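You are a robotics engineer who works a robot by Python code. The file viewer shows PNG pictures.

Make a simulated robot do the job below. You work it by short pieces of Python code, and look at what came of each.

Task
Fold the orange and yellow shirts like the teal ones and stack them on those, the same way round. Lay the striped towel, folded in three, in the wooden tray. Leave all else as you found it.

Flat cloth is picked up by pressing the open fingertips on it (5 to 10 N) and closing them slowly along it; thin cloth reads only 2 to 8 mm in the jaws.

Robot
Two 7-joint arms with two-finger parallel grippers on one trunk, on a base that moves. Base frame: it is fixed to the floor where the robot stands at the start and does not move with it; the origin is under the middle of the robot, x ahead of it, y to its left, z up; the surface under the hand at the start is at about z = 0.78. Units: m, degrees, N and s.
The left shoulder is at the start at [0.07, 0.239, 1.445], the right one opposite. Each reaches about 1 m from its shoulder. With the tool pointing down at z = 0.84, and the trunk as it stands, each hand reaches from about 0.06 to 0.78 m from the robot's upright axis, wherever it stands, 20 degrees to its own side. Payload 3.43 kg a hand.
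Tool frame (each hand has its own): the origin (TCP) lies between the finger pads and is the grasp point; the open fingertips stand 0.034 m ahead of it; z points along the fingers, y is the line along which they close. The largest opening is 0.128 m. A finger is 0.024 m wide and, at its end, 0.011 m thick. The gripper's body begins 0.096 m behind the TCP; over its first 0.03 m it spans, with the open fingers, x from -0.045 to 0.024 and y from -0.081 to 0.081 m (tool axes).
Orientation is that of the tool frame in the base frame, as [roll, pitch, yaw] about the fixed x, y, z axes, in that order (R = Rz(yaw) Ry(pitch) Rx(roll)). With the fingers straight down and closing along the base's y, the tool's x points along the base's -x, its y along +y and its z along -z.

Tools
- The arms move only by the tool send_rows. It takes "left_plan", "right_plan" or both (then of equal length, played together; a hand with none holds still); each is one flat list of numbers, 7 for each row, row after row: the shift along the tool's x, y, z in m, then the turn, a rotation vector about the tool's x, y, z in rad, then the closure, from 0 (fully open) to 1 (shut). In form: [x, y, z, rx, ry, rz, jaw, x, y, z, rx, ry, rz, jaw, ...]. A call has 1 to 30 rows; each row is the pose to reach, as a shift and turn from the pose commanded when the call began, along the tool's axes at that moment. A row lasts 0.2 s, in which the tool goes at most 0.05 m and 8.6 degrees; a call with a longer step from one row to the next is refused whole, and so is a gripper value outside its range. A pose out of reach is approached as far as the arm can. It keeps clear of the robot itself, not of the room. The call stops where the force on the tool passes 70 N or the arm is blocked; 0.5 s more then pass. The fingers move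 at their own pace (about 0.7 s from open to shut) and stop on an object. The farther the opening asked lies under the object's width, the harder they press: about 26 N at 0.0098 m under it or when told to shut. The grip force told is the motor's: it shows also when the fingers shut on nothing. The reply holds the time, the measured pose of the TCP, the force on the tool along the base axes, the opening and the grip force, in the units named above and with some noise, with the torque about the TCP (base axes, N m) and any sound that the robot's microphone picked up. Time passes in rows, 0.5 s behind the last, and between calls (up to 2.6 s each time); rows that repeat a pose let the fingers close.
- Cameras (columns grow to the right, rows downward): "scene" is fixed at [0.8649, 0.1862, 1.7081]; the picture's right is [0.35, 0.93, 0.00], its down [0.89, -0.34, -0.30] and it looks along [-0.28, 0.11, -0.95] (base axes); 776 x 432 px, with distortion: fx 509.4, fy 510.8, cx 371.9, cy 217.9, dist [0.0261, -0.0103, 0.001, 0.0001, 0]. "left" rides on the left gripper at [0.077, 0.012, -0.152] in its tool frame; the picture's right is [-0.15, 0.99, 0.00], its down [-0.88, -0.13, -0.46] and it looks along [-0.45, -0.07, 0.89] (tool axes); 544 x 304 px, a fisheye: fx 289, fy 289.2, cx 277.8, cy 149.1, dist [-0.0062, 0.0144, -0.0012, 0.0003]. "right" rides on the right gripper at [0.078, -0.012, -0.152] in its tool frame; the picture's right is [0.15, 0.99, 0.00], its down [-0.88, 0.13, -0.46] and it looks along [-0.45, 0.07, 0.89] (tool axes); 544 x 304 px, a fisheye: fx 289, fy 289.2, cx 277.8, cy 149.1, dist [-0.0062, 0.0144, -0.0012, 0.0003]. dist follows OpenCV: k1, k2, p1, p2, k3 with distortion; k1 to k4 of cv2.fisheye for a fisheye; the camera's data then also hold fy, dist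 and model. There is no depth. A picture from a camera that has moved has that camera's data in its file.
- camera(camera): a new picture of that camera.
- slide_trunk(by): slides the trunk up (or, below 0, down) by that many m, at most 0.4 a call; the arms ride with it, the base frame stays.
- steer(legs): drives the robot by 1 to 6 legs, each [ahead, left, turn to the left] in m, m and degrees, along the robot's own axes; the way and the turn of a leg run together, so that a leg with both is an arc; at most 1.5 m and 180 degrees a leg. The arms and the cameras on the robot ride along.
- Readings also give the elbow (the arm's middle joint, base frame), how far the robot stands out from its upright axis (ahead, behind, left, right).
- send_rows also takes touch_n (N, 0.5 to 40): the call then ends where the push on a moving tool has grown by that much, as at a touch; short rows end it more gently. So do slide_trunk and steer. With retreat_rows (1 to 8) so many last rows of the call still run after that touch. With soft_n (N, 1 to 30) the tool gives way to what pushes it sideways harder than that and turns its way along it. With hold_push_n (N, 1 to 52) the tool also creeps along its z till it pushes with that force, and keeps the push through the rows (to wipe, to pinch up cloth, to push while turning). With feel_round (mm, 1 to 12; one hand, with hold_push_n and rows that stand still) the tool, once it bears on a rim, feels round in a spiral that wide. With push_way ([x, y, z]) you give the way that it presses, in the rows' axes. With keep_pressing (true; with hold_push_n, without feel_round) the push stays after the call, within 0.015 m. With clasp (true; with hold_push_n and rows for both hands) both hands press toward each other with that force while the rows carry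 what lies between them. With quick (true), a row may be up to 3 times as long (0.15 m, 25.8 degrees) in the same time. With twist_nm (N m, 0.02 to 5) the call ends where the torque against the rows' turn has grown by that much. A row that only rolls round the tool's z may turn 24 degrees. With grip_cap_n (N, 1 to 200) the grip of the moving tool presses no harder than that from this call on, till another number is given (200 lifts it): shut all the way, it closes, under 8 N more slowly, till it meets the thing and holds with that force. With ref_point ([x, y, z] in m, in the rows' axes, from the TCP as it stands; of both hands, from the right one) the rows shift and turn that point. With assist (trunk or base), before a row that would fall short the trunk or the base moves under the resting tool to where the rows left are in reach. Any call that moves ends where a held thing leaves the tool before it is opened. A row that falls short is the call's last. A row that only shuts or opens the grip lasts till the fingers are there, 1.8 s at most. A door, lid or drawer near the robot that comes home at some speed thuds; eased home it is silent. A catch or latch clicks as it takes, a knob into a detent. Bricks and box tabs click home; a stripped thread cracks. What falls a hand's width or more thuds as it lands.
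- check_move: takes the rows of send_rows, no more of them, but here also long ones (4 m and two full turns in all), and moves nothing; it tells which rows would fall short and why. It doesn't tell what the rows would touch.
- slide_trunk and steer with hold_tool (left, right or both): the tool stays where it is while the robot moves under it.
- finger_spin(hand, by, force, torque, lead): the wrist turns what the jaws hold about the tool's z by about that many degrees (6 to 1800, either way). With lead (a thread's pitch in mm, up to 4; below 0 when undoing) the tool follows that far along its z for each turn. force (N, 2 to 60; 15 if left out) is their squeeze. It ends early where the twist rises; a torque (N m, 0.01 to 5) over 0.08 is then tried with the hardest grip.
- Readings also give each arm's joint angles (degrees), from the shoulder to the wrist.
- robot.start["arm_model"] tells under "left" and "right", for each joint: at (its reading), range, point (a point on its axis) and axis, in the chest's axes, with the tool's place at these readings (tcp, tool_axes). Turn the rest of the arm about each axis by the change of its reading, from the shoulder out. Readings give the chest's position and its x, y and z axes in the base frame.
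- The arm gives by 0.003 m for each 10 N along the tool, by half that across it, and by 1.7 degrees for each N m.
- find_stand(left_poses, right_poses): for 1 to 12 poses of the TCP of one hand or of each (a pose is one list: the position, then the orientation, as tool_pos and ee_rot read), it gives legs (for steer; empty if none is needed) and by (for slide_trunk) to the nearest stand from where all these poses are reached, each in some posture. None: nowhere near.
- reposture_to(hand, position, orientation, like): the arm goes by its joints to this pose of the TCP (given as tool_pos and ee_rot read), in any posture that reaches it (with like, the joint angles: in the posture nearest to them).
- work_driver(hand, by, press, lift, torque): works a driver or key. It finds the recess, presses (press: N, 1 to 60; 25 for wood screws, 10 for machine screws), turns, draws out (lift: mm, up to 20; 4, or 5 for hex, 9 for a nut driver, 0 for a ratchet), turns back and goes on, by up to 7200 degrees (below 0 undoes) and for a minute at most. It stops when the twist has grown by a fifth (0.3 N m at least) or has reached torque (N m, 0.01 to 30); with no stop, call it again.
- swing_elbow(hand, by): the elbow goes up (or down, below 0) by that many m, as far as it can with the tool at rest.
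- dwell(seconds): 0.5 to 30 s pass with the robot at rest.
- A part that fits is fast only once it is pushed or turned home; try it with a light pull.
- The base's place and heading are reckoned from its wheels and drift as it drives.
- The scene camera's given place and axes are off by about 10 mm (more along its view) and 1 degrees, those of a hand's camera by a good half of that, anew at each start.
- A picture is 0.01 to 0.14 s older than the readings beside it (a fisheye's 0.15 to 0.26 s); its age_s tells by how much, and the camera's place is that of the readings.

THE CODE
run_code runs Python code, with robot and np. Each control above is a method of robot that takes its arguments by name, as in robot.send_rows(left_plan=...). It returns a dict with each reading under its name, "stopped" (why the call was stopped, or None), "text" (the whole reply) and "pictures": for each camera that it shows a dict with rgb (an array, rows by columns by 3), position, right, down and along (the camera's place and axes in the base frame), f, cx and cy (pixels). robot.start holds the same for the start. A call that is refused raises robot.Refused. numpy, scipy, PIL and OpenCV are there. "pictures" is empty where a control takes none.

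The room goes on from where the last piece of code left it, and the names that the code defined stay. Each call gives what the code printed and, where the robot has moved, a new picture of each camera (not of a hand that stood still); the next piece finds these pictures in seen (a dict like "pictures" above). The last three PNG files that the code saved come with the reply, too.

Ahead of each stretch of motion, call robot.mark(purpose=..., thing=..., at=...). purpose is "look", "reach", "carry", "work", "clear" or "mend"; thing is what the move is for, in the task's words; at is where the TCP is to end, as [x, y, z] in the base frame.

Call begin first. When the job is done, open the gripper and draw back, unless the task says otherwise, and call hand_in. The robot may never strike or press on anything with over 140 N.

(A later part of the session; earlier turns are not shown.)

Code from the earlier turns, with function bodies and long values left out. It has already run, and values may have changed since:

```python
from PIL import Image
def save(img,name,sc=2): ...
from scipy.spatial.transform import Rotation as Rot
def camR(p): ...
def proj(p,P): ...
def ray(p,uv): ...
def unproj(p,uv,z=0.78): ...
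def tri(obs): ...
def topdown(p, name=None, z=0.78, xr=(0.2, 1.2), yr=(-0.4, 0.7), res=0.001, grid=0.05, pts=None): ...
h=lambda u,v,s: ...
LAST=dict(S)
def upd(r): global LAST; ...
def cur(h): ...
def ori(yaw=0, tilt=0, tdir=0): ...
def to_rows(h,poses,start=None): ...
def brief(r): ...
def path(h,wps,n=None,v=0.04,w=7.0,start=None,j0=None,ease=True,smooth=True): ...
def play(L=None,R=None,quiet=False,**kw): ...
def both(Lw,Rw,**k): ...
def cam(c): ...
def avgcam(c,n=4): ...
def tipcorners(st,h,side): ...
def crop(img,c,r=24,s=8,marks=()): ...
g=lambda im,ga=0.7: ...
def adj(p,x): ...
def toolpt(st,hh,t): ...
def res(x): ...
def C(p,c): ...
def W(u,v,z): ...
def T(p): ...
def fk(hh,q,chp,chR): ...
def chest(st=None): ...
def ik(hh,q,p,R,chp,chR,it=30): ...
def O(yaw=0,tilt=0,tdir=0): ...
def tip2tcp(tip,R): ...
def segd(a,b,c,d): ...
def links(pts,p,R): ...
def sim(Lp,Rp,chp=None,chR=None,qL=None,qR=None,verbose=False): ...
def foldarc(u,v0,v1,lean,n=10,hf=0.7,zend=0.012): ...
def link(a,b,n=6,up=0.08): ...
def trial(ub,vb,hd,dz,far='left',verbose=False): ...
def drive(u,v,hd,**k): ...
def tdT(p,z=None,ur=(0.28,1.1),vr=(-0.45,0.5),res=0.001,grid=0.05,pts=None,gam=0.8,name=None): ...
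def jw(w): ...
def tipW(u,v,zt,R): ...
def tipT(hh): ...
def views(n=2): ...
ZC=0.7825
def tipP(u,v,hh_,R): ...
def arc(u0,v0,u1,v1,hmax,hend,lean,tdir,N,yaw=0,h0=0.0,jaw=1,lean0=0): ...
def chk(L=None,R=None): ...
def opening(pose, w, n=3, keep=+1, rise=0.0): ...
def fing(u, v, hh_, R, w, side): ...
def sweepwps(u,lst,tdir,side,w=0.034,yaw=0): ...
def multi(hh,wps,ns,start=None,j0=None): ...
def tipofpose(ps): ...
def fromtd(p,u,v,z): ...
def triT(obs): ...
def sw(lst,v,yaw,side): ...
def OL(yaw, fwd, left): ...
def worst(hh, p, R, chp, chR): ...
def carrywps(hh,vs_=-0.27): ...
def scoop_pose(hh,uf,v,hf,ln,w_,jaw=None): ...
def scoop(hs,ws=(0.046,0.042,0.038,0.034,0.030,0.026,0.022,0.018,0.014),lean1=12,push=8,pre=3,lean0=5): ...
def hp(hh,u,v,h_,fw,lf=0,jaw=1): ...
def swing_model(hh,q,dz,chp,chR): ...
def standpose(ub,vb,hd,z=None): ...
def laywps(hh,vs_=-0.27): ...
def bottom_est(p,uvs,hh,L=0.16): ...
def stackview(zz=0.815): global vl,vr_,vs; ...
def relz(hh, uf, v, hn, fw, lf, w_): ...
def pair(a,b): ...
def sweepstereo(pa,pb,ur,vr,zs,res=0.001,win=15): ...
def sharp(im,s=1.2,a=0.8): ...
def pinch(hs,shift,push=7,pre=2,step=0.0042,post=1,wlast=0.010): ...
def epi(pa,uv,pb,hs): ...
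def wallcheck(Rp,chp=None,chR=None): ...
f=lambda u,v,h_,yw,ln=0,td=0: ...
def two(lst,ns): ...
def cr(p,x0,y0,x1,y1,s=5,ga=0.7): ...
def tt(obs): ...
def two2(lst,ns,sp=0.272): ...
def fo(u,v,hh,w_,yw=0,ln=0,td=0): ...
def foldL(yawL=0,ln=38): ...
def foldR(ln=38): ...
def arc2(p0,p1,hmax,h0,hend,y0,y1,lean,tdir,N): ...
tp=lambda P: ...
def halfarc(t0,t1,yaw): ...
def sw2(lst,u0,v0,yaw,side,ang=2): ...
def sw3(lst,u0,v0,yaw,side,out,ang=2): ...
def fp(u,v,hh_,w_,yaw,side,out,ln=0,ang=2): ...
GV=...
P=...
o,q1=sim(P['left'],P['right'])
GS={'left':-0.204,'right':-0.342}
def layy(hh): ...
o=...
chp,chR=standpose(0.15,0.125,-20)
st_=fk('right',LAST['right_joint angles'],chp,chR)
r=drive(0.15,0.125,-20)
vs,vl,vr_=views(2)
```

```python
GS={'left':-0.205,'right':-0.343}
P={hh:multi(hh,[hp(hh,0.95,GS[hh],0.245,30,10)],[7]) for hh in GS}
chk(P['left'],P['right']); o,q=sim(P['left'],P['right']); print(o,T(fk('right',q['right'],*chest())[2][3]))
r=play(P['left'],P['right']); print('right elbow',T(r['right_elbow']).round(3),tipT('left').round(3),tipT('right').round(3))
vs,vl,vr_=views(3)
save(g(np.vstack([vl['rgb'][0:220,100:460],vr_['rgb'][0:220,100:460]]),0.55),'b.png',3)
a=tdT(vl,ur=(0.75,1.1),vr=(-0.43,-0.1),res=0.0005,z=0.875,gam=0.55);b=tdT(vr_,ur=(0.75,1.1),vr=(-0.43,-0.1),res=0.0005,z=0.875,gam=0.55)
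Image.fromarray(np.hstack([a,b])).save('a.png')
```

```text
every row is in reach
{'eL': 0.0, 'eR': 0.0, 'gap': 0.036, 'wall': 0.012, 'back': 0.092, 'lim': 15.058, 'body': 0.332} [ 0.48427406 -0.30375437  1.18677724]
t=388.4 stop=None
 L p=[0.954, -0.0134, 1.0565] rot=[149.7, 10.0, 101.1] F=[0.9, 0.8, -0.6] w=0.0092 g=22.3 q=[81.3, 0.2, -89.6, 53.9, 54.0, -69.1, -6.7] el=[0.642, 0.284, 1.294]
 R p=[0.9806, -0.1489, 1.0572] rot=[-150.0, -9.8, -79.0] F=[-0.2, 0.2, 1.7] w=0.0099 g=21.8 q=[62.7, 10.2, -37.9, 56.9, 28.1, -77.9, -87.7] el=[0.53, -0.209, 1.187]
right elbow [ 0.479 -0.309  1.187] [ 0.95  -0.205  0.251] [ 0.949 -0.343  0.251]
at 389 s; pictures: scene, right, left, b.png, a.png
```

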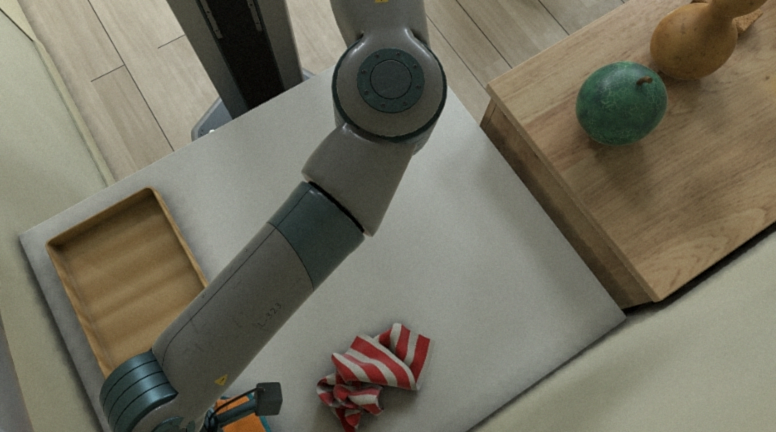

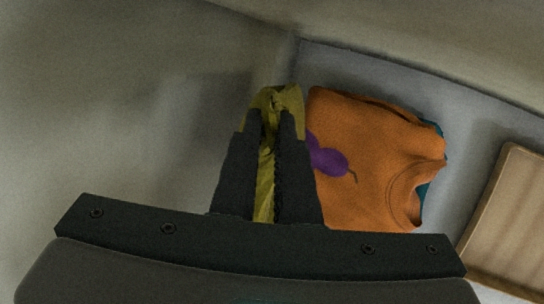

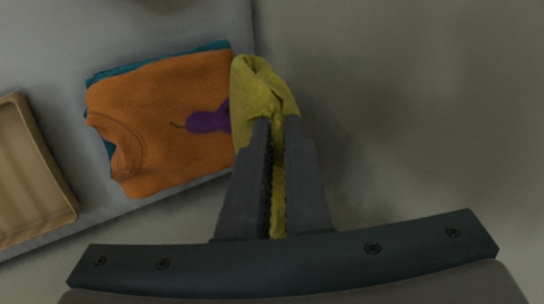

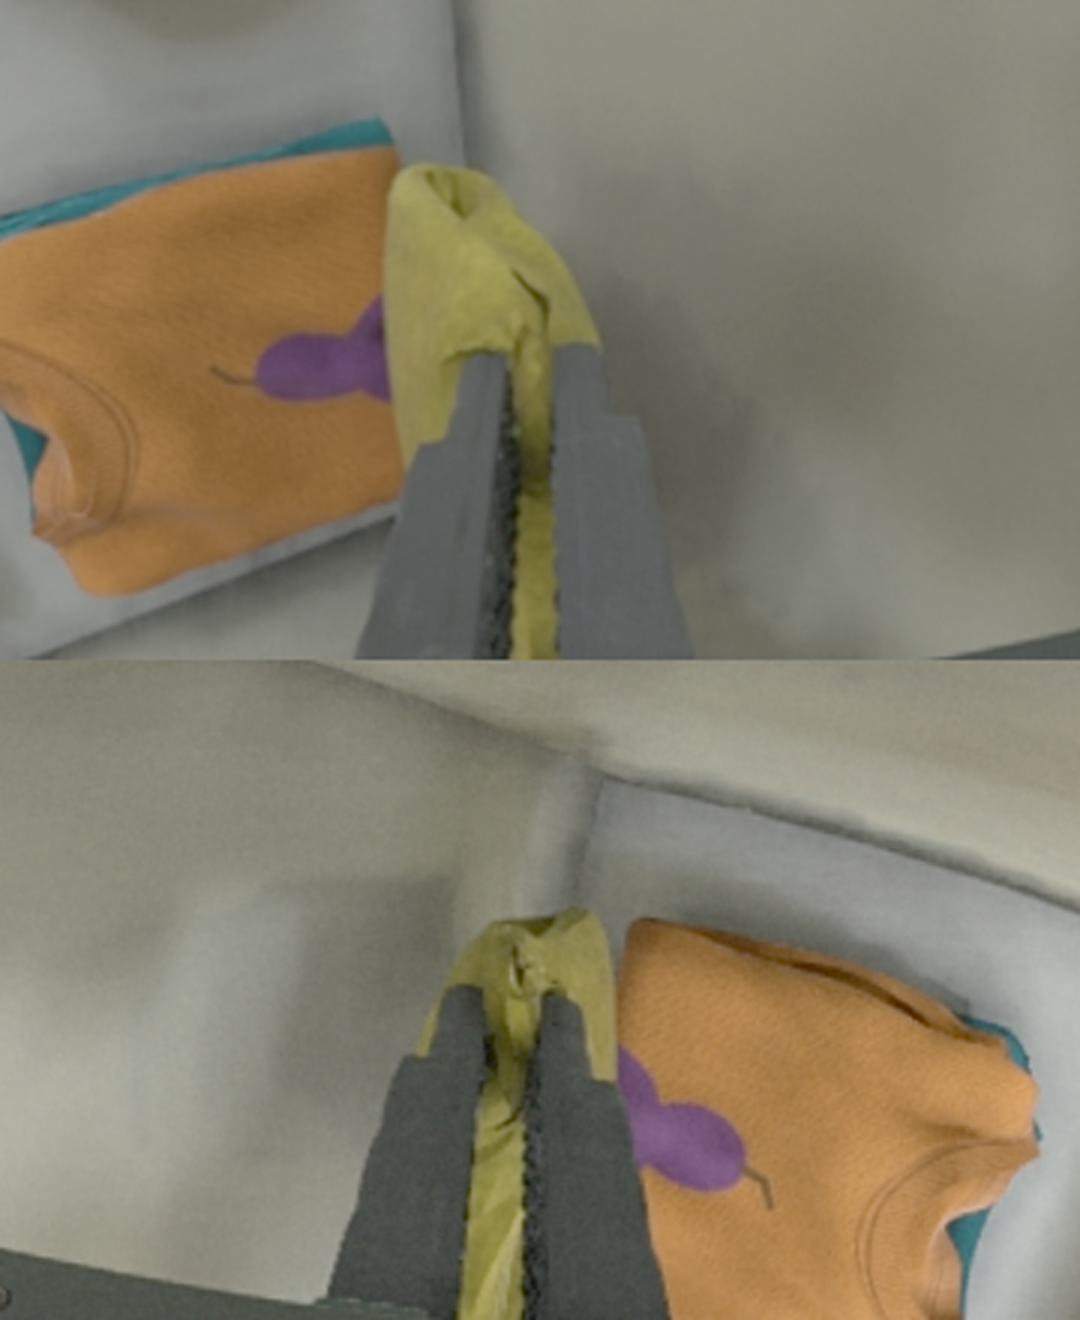

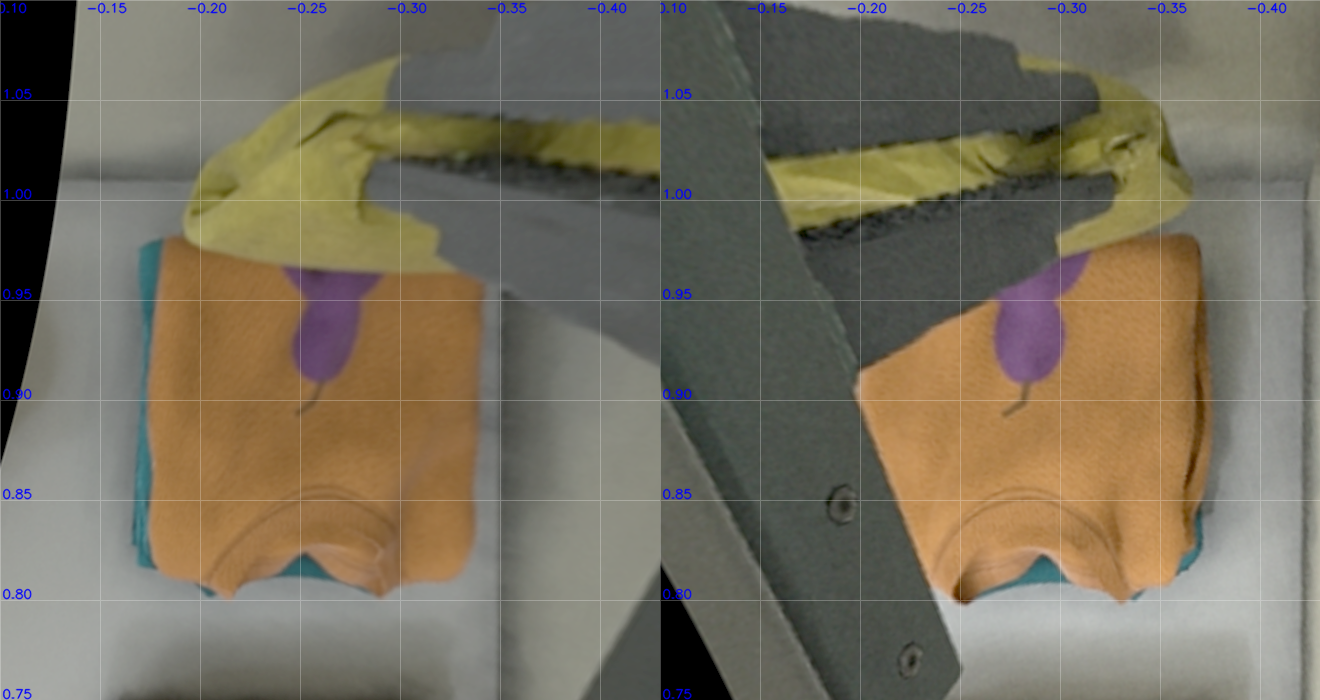

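```python
GS={'left':-0.204,'right':-0.342}
P={hh:multi(hh,[hp(hh,0.93,GS[hh],0.212,28,10),hp(hh,0.898,GS[hh],0.168,25,10)],[3,3]) for hh in GS}
o,q=sim(P['left'],P['right']); print(o,T(fk('right',q['right'],*chest())[2][3]))
r=play(P['left'],P['right']); print('right elbow',T(r['right_elbow']).round(3),tipT('left').round(3),tipT('right').round(3))
stackview(0.855)
```

```text
{'eL': 0.0, 'eR': 0.0, 'gap': 0.036, 'wall': 0.012, 'back': 0.097, 'lim': 22.928, 'body': 0.353} [ 0.45011567 -0.3168582   1.13966997]
t=391.8 stop=None
 L p=[0.9051, -0.0212, 0.9818] rot=[155.4, 9.9, 101.5] F=[0.5, 1.0, 0.2] w=0.0092 g=22.3 q=[75.7, 0.8, -90.8, 57.6, 54.3, -68.3, -3.2] el=[0.635, 0.29, 1.253]
 R p=[0.9321, -0.1579, 0.981] rot=[-155.0, -10.3, -78.4] F=[1.2, 0.6, 2.6] w=0.0099 g=20.9 q=[55.2, 13.2, -39.4, 63.1, 27.2, -79.7, -85.7] el=[0.498, -0.225, 1.139]
right elbow [ 0.444 -0.318  1.139] [ 0.898 -0.203  0.174] [ 0.897 -0.343  0.174]
at 392 s; pictures: scene, right, left, b.png, a.png
```

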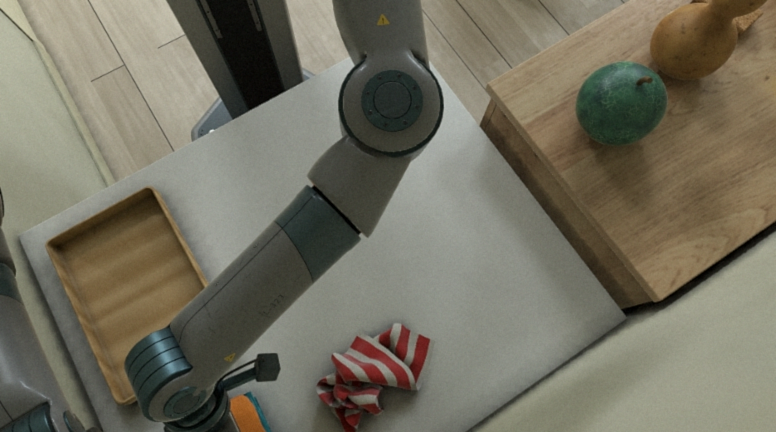

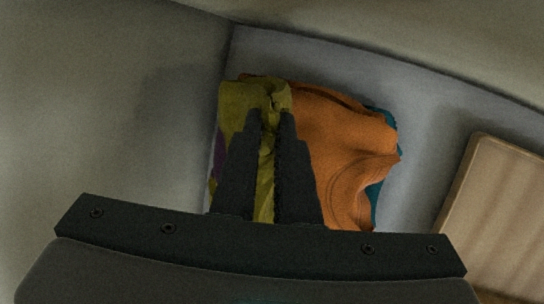

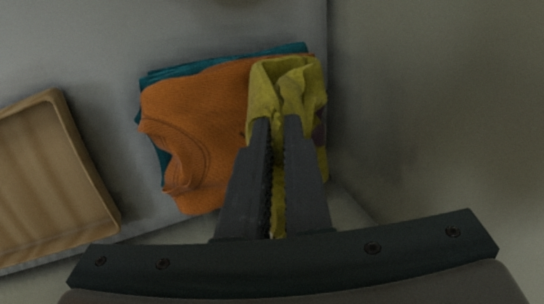

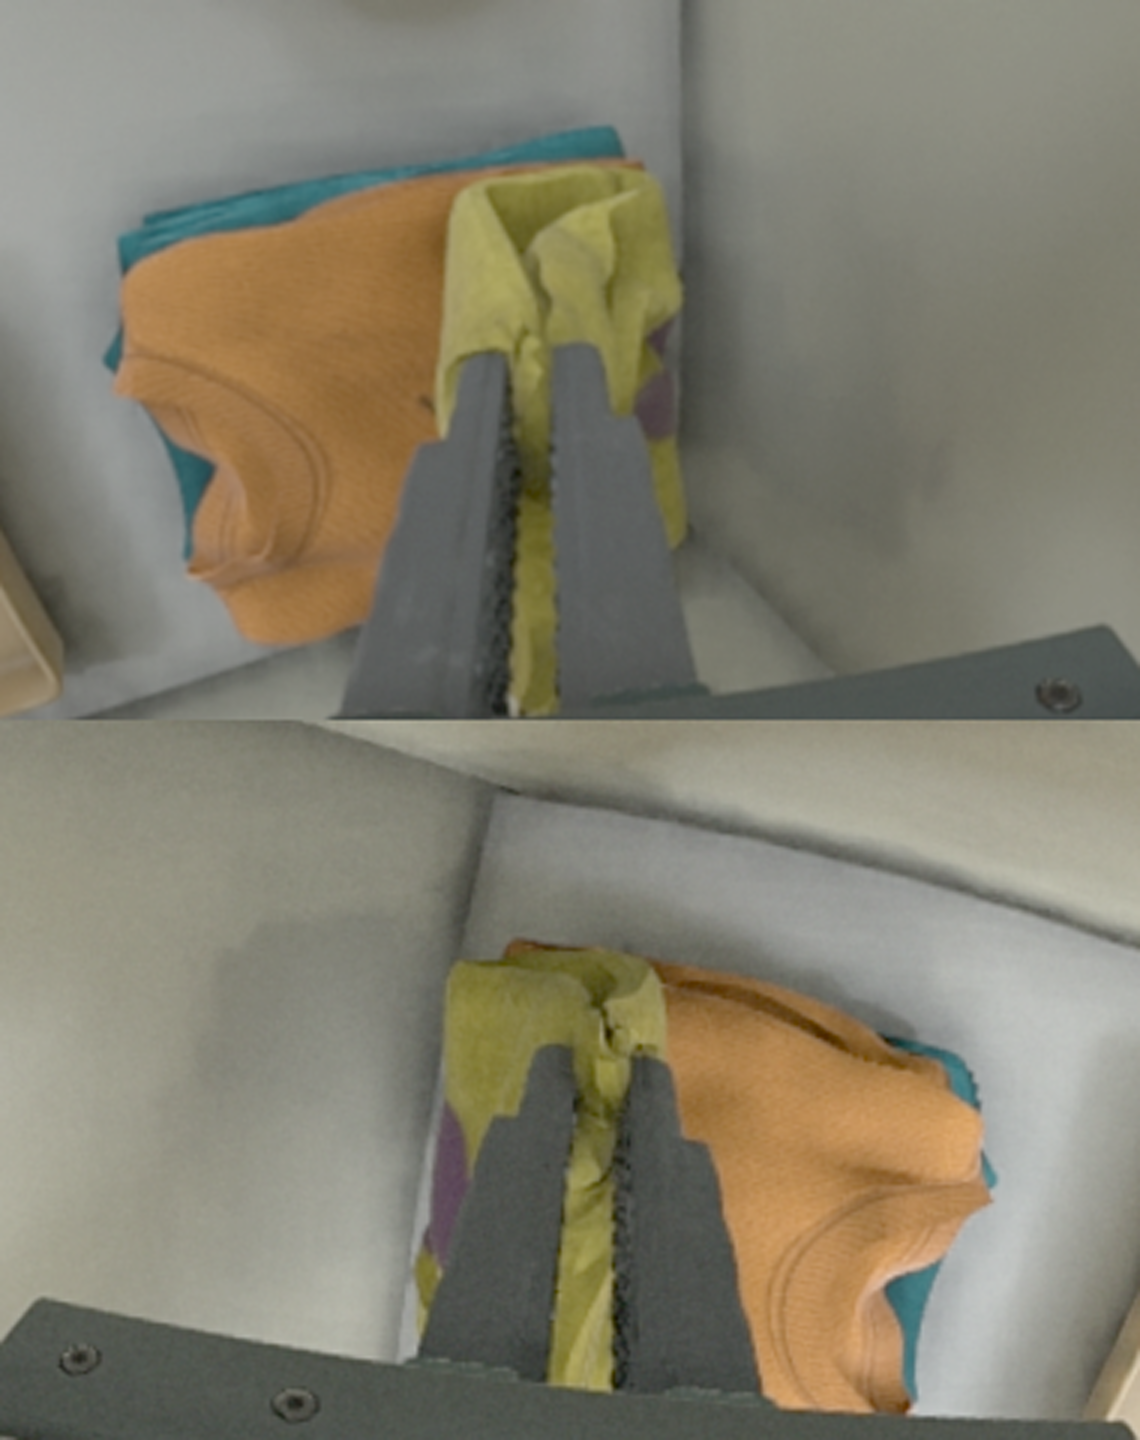

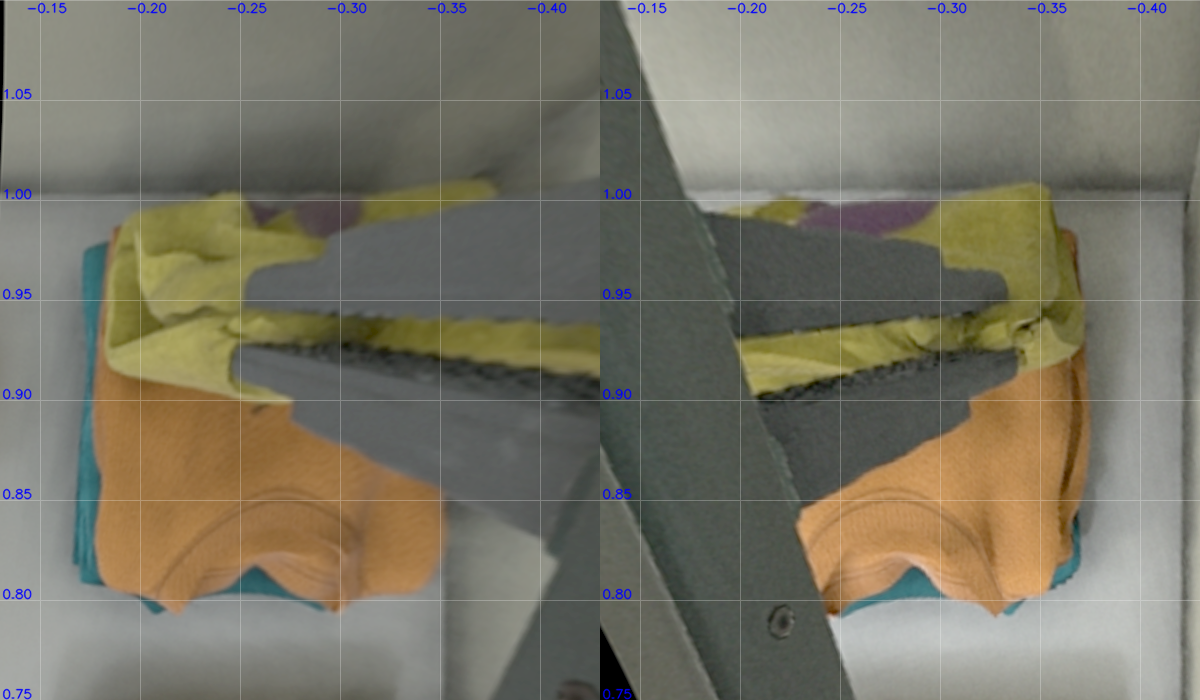

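```python
P={hh:multi(hh,[hp(hh,0.864,GS[hh],0.145,22,10),hp(hh,0.847,GS[hh],0.10,17,10),hp(hh,0.844,GS[hh],0.072,14,10)],[3,3,2]) for hh in GS}
o,q=sim(P['left'],P['right']); e_=T(fk('right',q['right'],*chest())[2][3]); print(o,e_)
if e_[1]>-0.335:
    r=play(P['left'],P['right']); print('right elbow',T(r['right_elbow']).round(3),tipT('left').round(3),tipT('right').round(3))
    stackview(0.86)
```

```text
{'eL': 0.0, 'eR': 0.0, 'gap': 0.036, 'wall': 0.014, 'back': 0.153, 'lim': 21.047, 'body': 0.33} [ 0.44055279 -0.30307246  1.11673475]
t=394.0 stop=None
 L p=[0.8581, -0.0309, 0.8879] rot=[165.8, 10.4, 101.5] F=[-0.3, -0.1, 1.6] w=0.0089 g=21.9 q=[68.3, -1.2, -89.7, 51.3, 59.8, -63.8, -9.5] el=[0.615, 0.277, 1.201]
 R p=[0.8852, -0.1647, 0.8877] rot=[-166.0, -10.1, -78.6] F=[1.0, -0.3, 3.0] w=0.0099 g=20.6 q=[51.7, 11.9, -41.9, 56.5, 27.0, -81.3, -85.5] el=[0.487, -0.212, 1.115]
right elbow [ 0.436 -0.303  1.115] [ 0.844 -0.204  0.078] [ 0.844 -0.341  0.078]
at 394 s; pictures: scene, right, left, b.png, a.png
```

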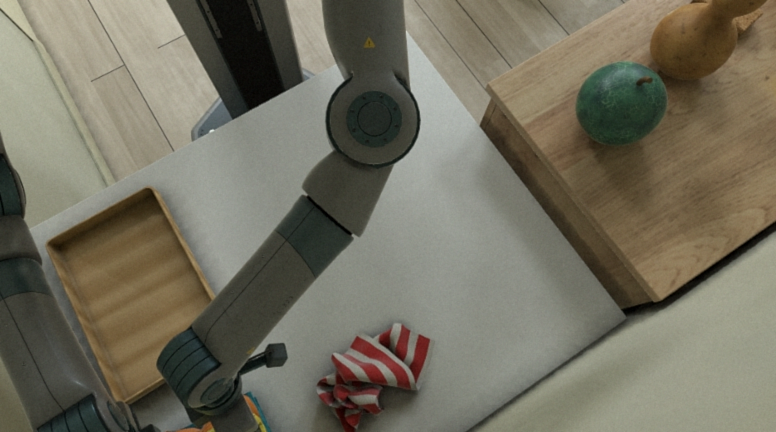

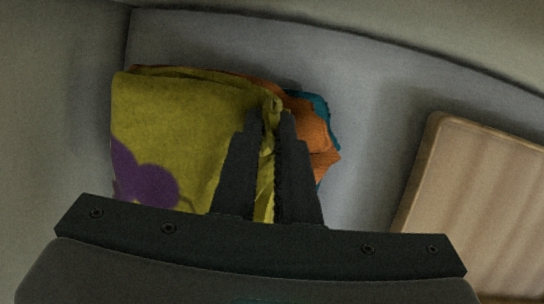

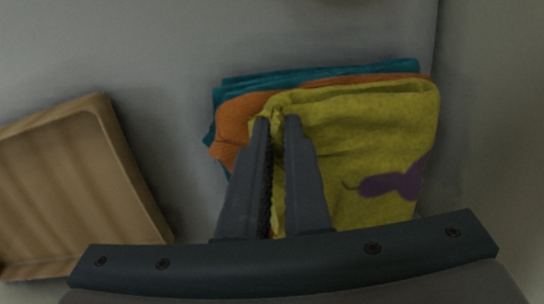

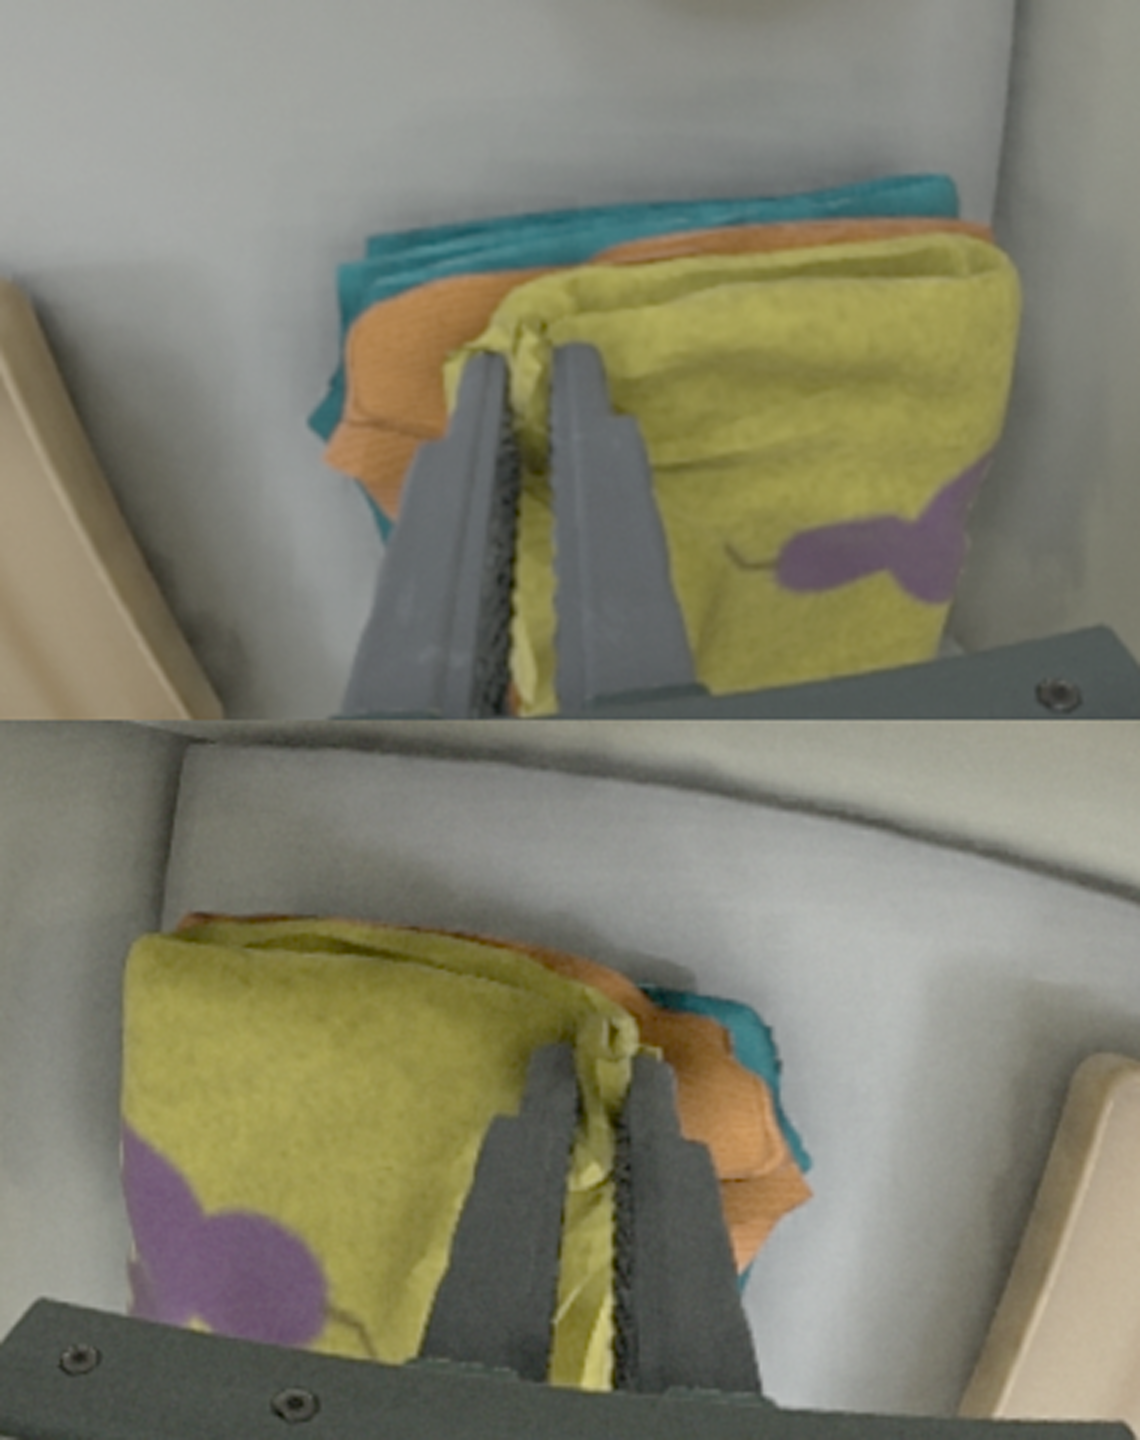

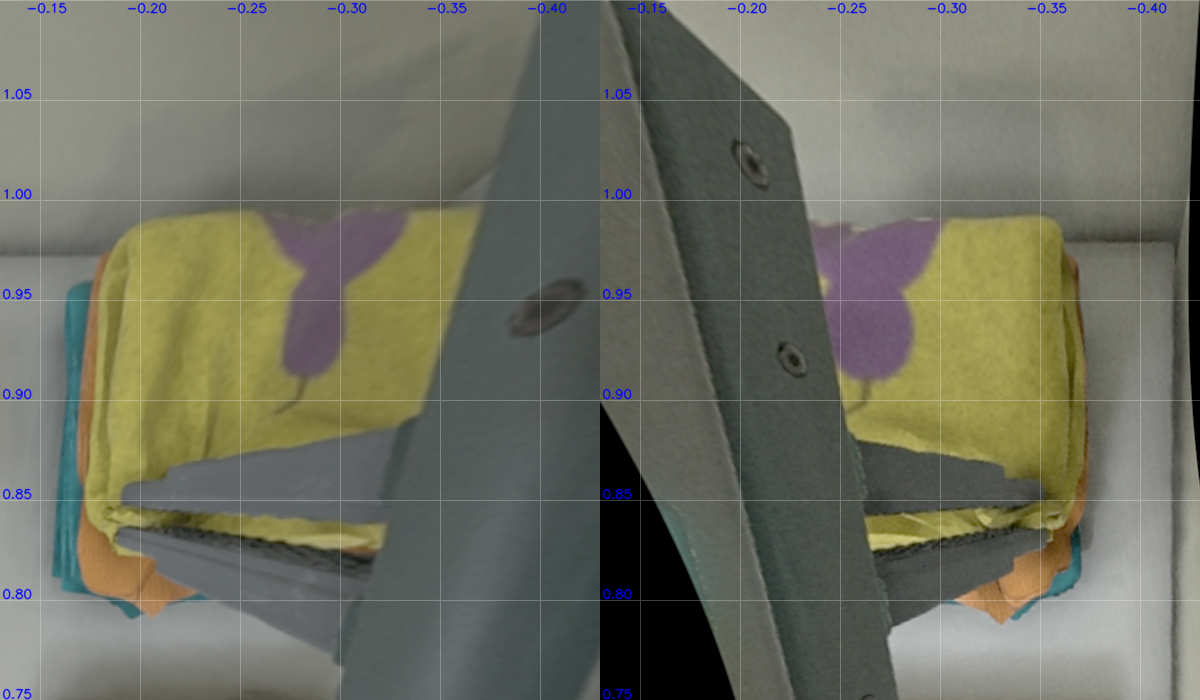

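```python
P={hh:multi(hh,[relz(hh,0.849,GS[hh],0.069,14,10,0.022),relz(hh,0.849,GS[hh],0.072,14,10,0.07),relz(hh,0.868,GS[hh]+0.02,0.165,18,10,0.07)],[1,4,4]) for hh in GS}
o,q=sim(P['left'],P['right']); e_=T(fk('right',q['right'],*chest())[2][3]); print(o,e_)
robot.mark(purpose='clear',thing='yellow shirt',at=list(map(float,P['left'][-1][0])))
r=play(P['left'],P['right']); print('right elbow',T(r['right_elbow']).round(3))
stackview(0.868)
zs=np.arange(0.83,0.905,0.002)
Z,cf=sweepstereo(vl,vr_,(0.78,1.03),(-0.39,-0.16),zs,win=25)
print(((Z[::15,::15]-ZC)*1000*(cf[::15,::15]>0.4)).round().astype(int))
```

```text
{'eL': 0.0, 'eR': 0.0, 'gap': 0.036, 'wall': 0.015, 'back': 0.172, 'lim': 21.284, 'body': 0.331} [ 0.42835399 -0.33141645  1.12538993]
t=397.0 stop=None
 L p=[0.8435, -0.0156, 0.99] rot=[162.1, 9.6, 101.0] F=[0.4, 0.7, -0.1] w=0.0700 g=0.0 q=[76.4, 5.4, -90.3, 70.9, 59.4, -73.9, 1.1] el=[0.642, 0.324, 1.257]
 R p=[0.8706, -0.1503, 0.9895] rot=[-162.1, -9.7, -78.7] F=[0.6, -0.7, 1.4] w=0.0696 g=0.1 q=[52.6, 16.0, -39.9, 75.1, 29.2, -93.7, -80.6] el=[0.482, -0.243, 1.125]
right elbow [ 0.425 -0.333  1.125]
[[  0   0  84  49   0   0  51  57  70  78 116 114 114 120 116 114]
 [  0   0   0   0   0   0  51  60  70  74  60 114   0   0   0 114]
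 [  0   0   0   0   0   0   0  66  68  78  62   0   0   0   0   0]
 [  0   0   0   0   0   0   0   0   0   0  64   0   0   0   0   0]
 [  0   0   0   0   0   0   0   0   0   0   0   0   0   0   0   0]
 [  0   0   0   0   0   0   0   0   0   0   0   0   0   0   0   0]
 [  0   0   0   0   0   0   0   0   0   0   0   0   0   0   0   0]
 [ 47   0   0   0   0   0   0   0   0   0   0   0   0  94  94  94]
 [ 49   0   0  92   0   0   0  92   0   0  64  51  94  94  94  94]
 [  0   0   0  92  98  98  94  92  92  88  88  90  94  94  92  94]
 [ 78  49  94  94   0  98  96  94  94 104 102 100  98  92   0 114]
 [ 78  76  92  94   0 100 100 102 102 104 104 102  92  88  88 112]
 [ 78  78  92   0   0 102 102 102 100  96  94  94  92  86  86   0]
 [  0   0   0 118   0 102 102   0  94  94  94  94   0   0   0   0]
 [  0  66   0   0   0   0   0  49  84  82 120 106  80   0   0   0]
 [  0   0   0   0   0   0   0   0   0   0 108 106  80   0  92  92]
 [  0   0   0   0   0   0   0   0   0   0   0   0   0   0   0   0]]
at 397 s; pictures: scene, right, left, b.png, a.png
```

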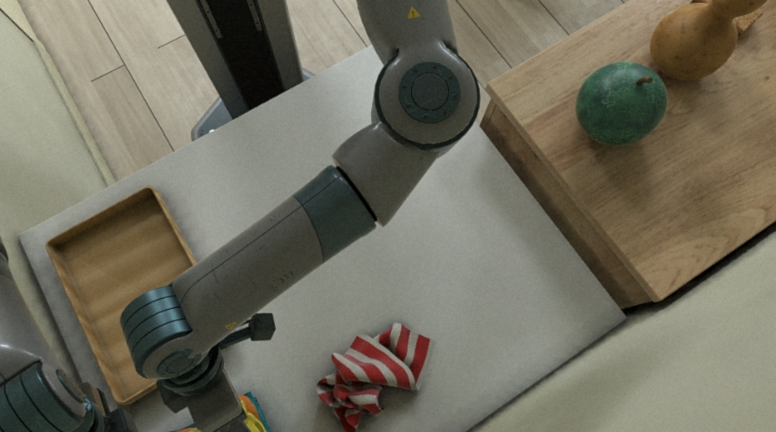

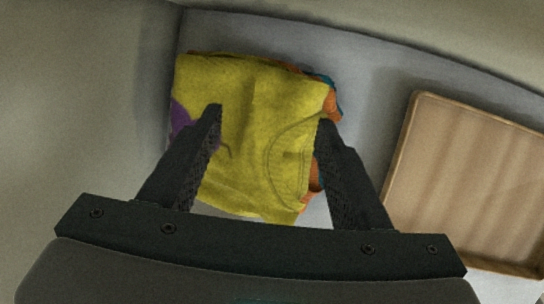

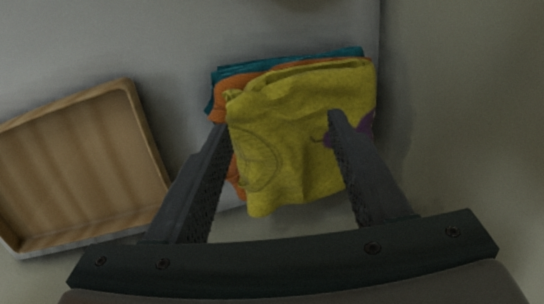

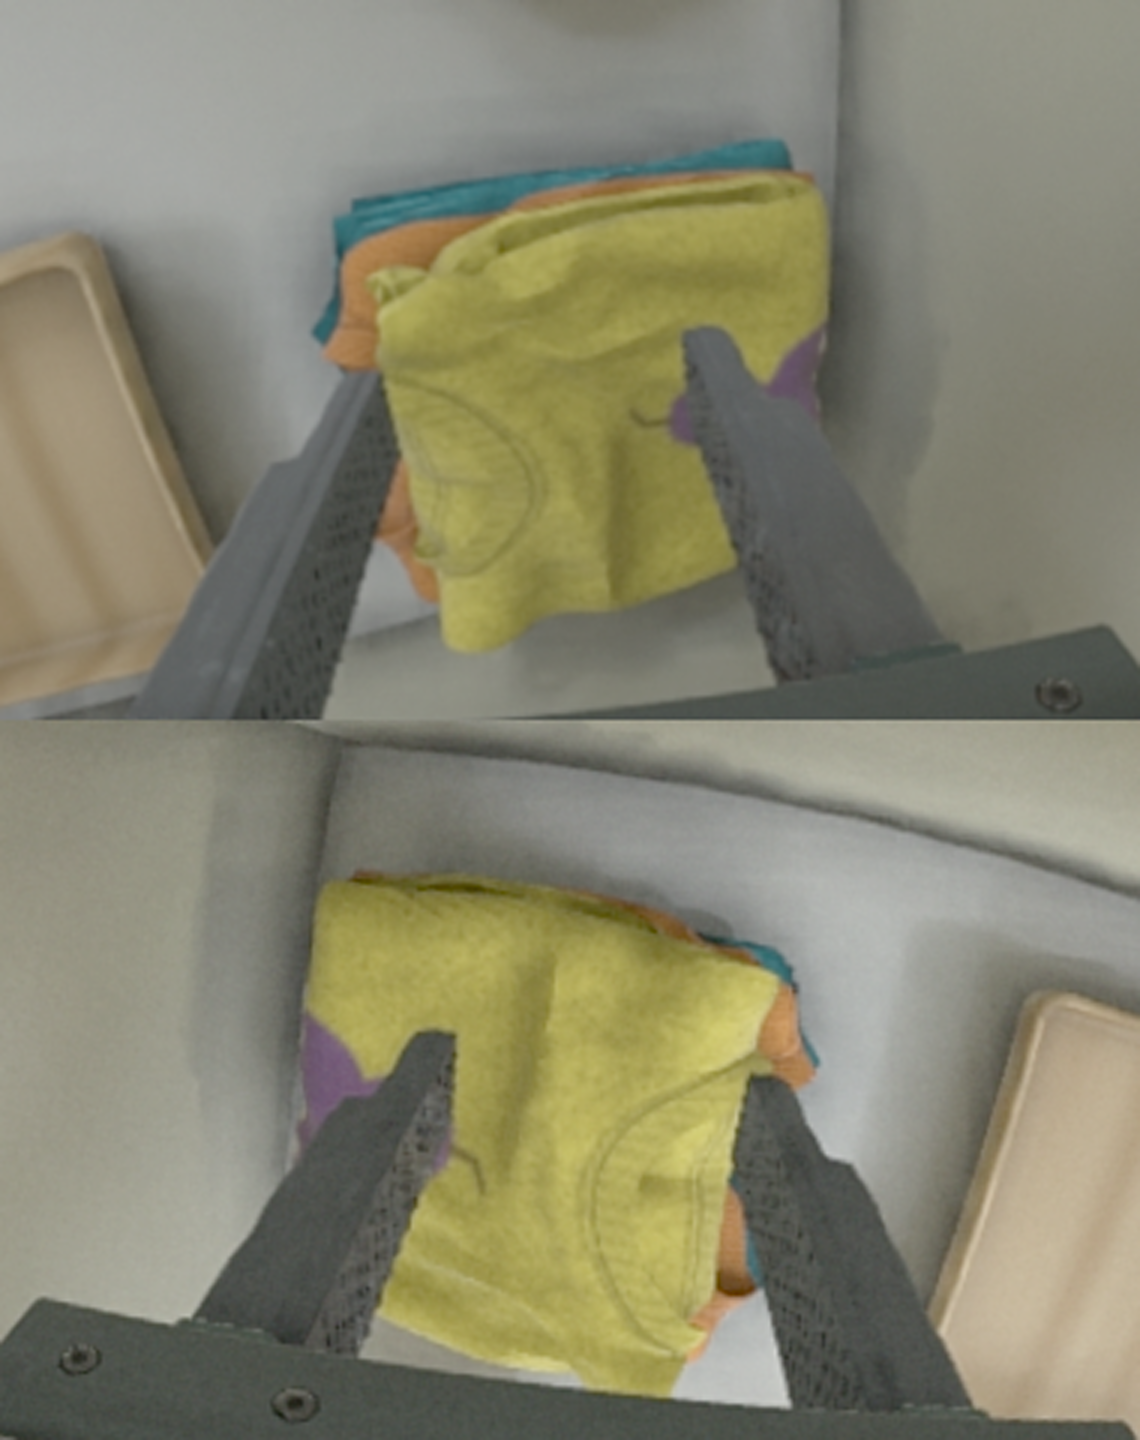

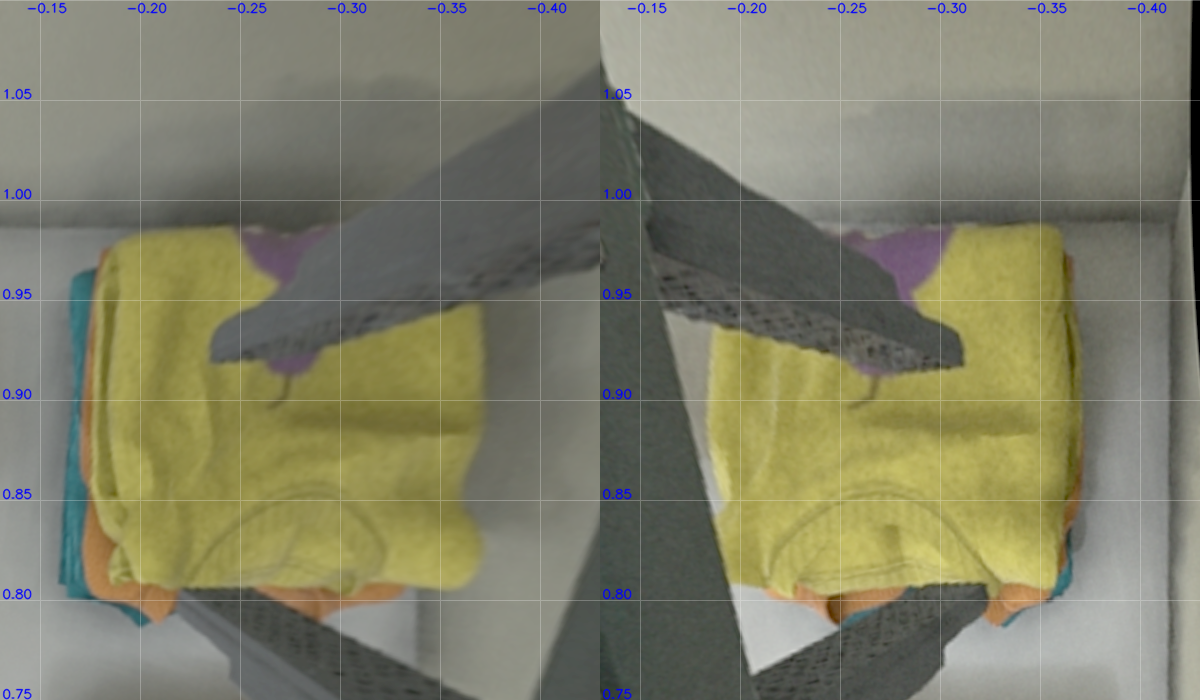

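```python
vs,vl,vr_=views(8)
save(sharp(cr(vl,195,60,315,225,7,0.5),4,1.0),'a.png',1)
save(sharp(cr(vr_,245,55,365,235,7,0.55),4,1.0),'b.png',1)
```

```text
at 397 s; pictures: a.png, b.png
```

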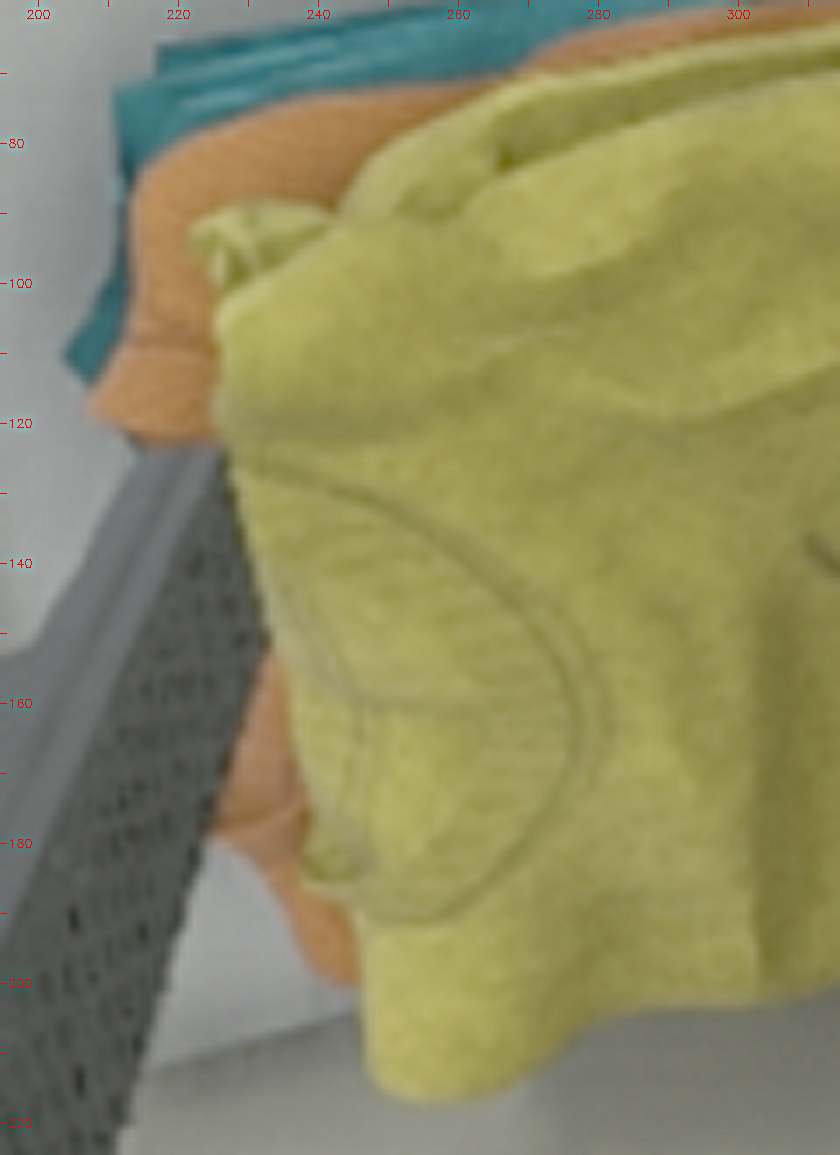

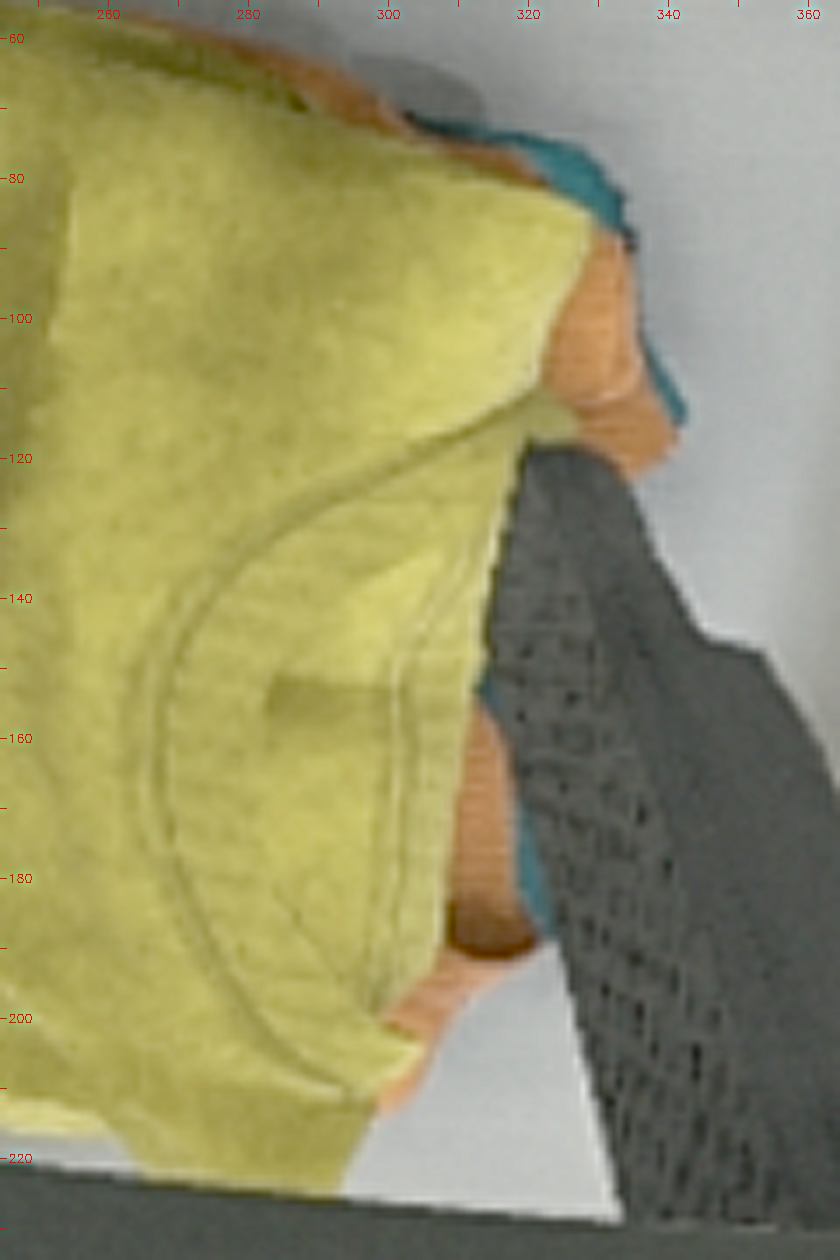

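```python
GP={'left':-0.207,'right':-0.338}
P={hh:multi(hh,[hp(hh,0.838,GP[hh],0.115,14,10,jw(0.016)),hp(hh,0.830,GP[hh],0.073,12,10,jw(0.016)),hp(hh,0.822,GP[hh],0.071,12,10,jw(0.016))],[3,3,2]) for hh in GS}
o,q=sim(P['left'],P['right']); print(o,T(fk('right',q['right'],*chest())[2][3]))
robot.mark(purpose='work',thing='yellow shirt',at=list(map(float,P['left'][-1][0])))
r=play(P['left'],P['right']); print('right elbow',T(r['right_elbow']).round(3),tipT('left').round(3),tipT('right').round(3))
P={hh:multi(hh,[hp(hh,0.828,GP[hh]+0.003,0.115,14,10),hp(hh,0.875,GP[hh]+0.045,0.175,18,10,jw(0.07))],[2,3]) for hh in GS}
P={hh:[(p_[0],p_[1],jw(0.016+0.054*max(0,i-1)/3)) for i,p_ in enumerate(P[hh])] for hh in P}
o,q=sim(P['left'],P['right']); e_=T(fk('right',q['right'],*chest())[2][3]); print(o,e_)
assert e_[1]>-0.336
robot.mark(purpose='clear',thing='yellow shirt',at=list(map(float,P['left'][-1][0])))
r=play(P['left'],P['right']); print('right elbow',T(r['right_elbow']).round(3))
stackview(0.868)
Z,cf=sweepstereo(vl,vr_,(0.78,1.03),(-0.39,-0.16),zs,win=25)
print(((Z[::15,::15]-ZC)*1000*(cf[::15,::15]>0.4)).round().astype(int))
```

```text
{'eL': 0.0, 'eR': 0.0, 'gap': 0.029, 'wall': 0.02, 'back': 0.172, 'lim': 21.096, 'body': 0.332} [ 0.42824452 -0.31150396  1.10751447]
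t=399.0 stop=None
 L p=[0.8388, -0.0383, 0.8862] rot=[167.9, 10.1, 101.4] F=[0.1, 0.7, 1.1] w=0.0155 g=0.0 q=[67.8, -1.1, -89.2, 53.6, 60.5, -65.6, -8.7] el=[0.614, 0.278, 1.197]
 R p=[0.8644, -0.1666, 0.8866] rot=[-167.8, -10.1, -78.8] F=[1.5, -0.5, 2.1] w=0.0165 g=0.0 q=[50.1, 13.7, -42.5, 61.4, 27.7, -85.0, -83.6] el=[0.476, -0.224, 1.106]
right elbow [ 0.423 -0.313  1.106] [ 0.822 -0.208  0.076] [ 0.822 -0.339  0.077]
{'eL': 0.0, 'eR': 0.0, 'gap': 0.029, 'wall': 0.021, 'back': 0.146, 'lim': 22.72, 'body': 0.34} [ 0.46347377 -0.29800569  1.14492179]
t=400.7 stop=None
 L p=[0.8785, 0.0164, 0.9898] rot=[162.1, 10.2, 101.3] F=[0.2, 0.8, -0.4] w=0.0696 g=0.0 q=[75.8, 8.1, -88.4, 67.7, 60.1, -71.8, -4.6] el=[0.644, 0.344, 1.255]
 R p=[0.9049, -0.1122, 0.9893] rot=[-162.2, -10.0, -78.6] F=[0.4, -0.8, 0.8] w=0.0703 g=0.1 q=[56.1, 9.5, -40.6, 65.2, 26.4, -90.6, -81.5] el=[0.5099, -0.199, 1.1419]
right elbow [ 0.461 -0.295  1.142]
[[  0   0   0   0  86  60  60  47 120   0   0   0 122   0   0   0]
 [  0   0   0   0   0  62  60  55 122   0   0   0   0   0   0  72]
 [  0   0   0   0   0   0   0   0   0   0   0   0   0   0   0  74]
 [  0   0   0   0   0   0   0   0   0   0   0   0   0   0   0   0]
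 [  0   0   0   0   0   0   0   0   0   0  92  92   0  98   0   0]
 [  0   0   0   0  76  96   0   0   0  90  92  94  98  98  96   0]
 [  0   0   0   0  92  96  96  96  88  88  88  92  98  98  96  94]
 [  0   0  86  92  92  96  96  96  88  88  88  88   0  94  94  94]
 [  0   0  84  92  92  94  94  92  90  88  88  88  92  92  92  92]
 [ 84  84  84  90  94  94  92  92  90  90  88  88  90  92  90  90]
 [  0   0  84  92  96  96  94  92  92  90  90  92  92  90  90  90]
 [ 94  94   0   0   0   0  47   0 116 110  96  94  92  90 120   0]
 [ 47  94   0   0   0   0   0   0   0   0   0  88  88  88 118   0]
 [  0   0   0   0   0   0   0   0   0   0   0  88  88  86   0   0]
 [ 84  84   0   0   0   0   0   0   0   0   0   0   0   0 110   0]
 [ 84   0   0   0   0   0   0   0   0   0   0   0  88   0   0   0]
 [  0   0   0   0   0   0   0   0   0   0   0   0   0   0   0  78]]
at 401 s; pictures: scene, right, left, b.png, a.png
```

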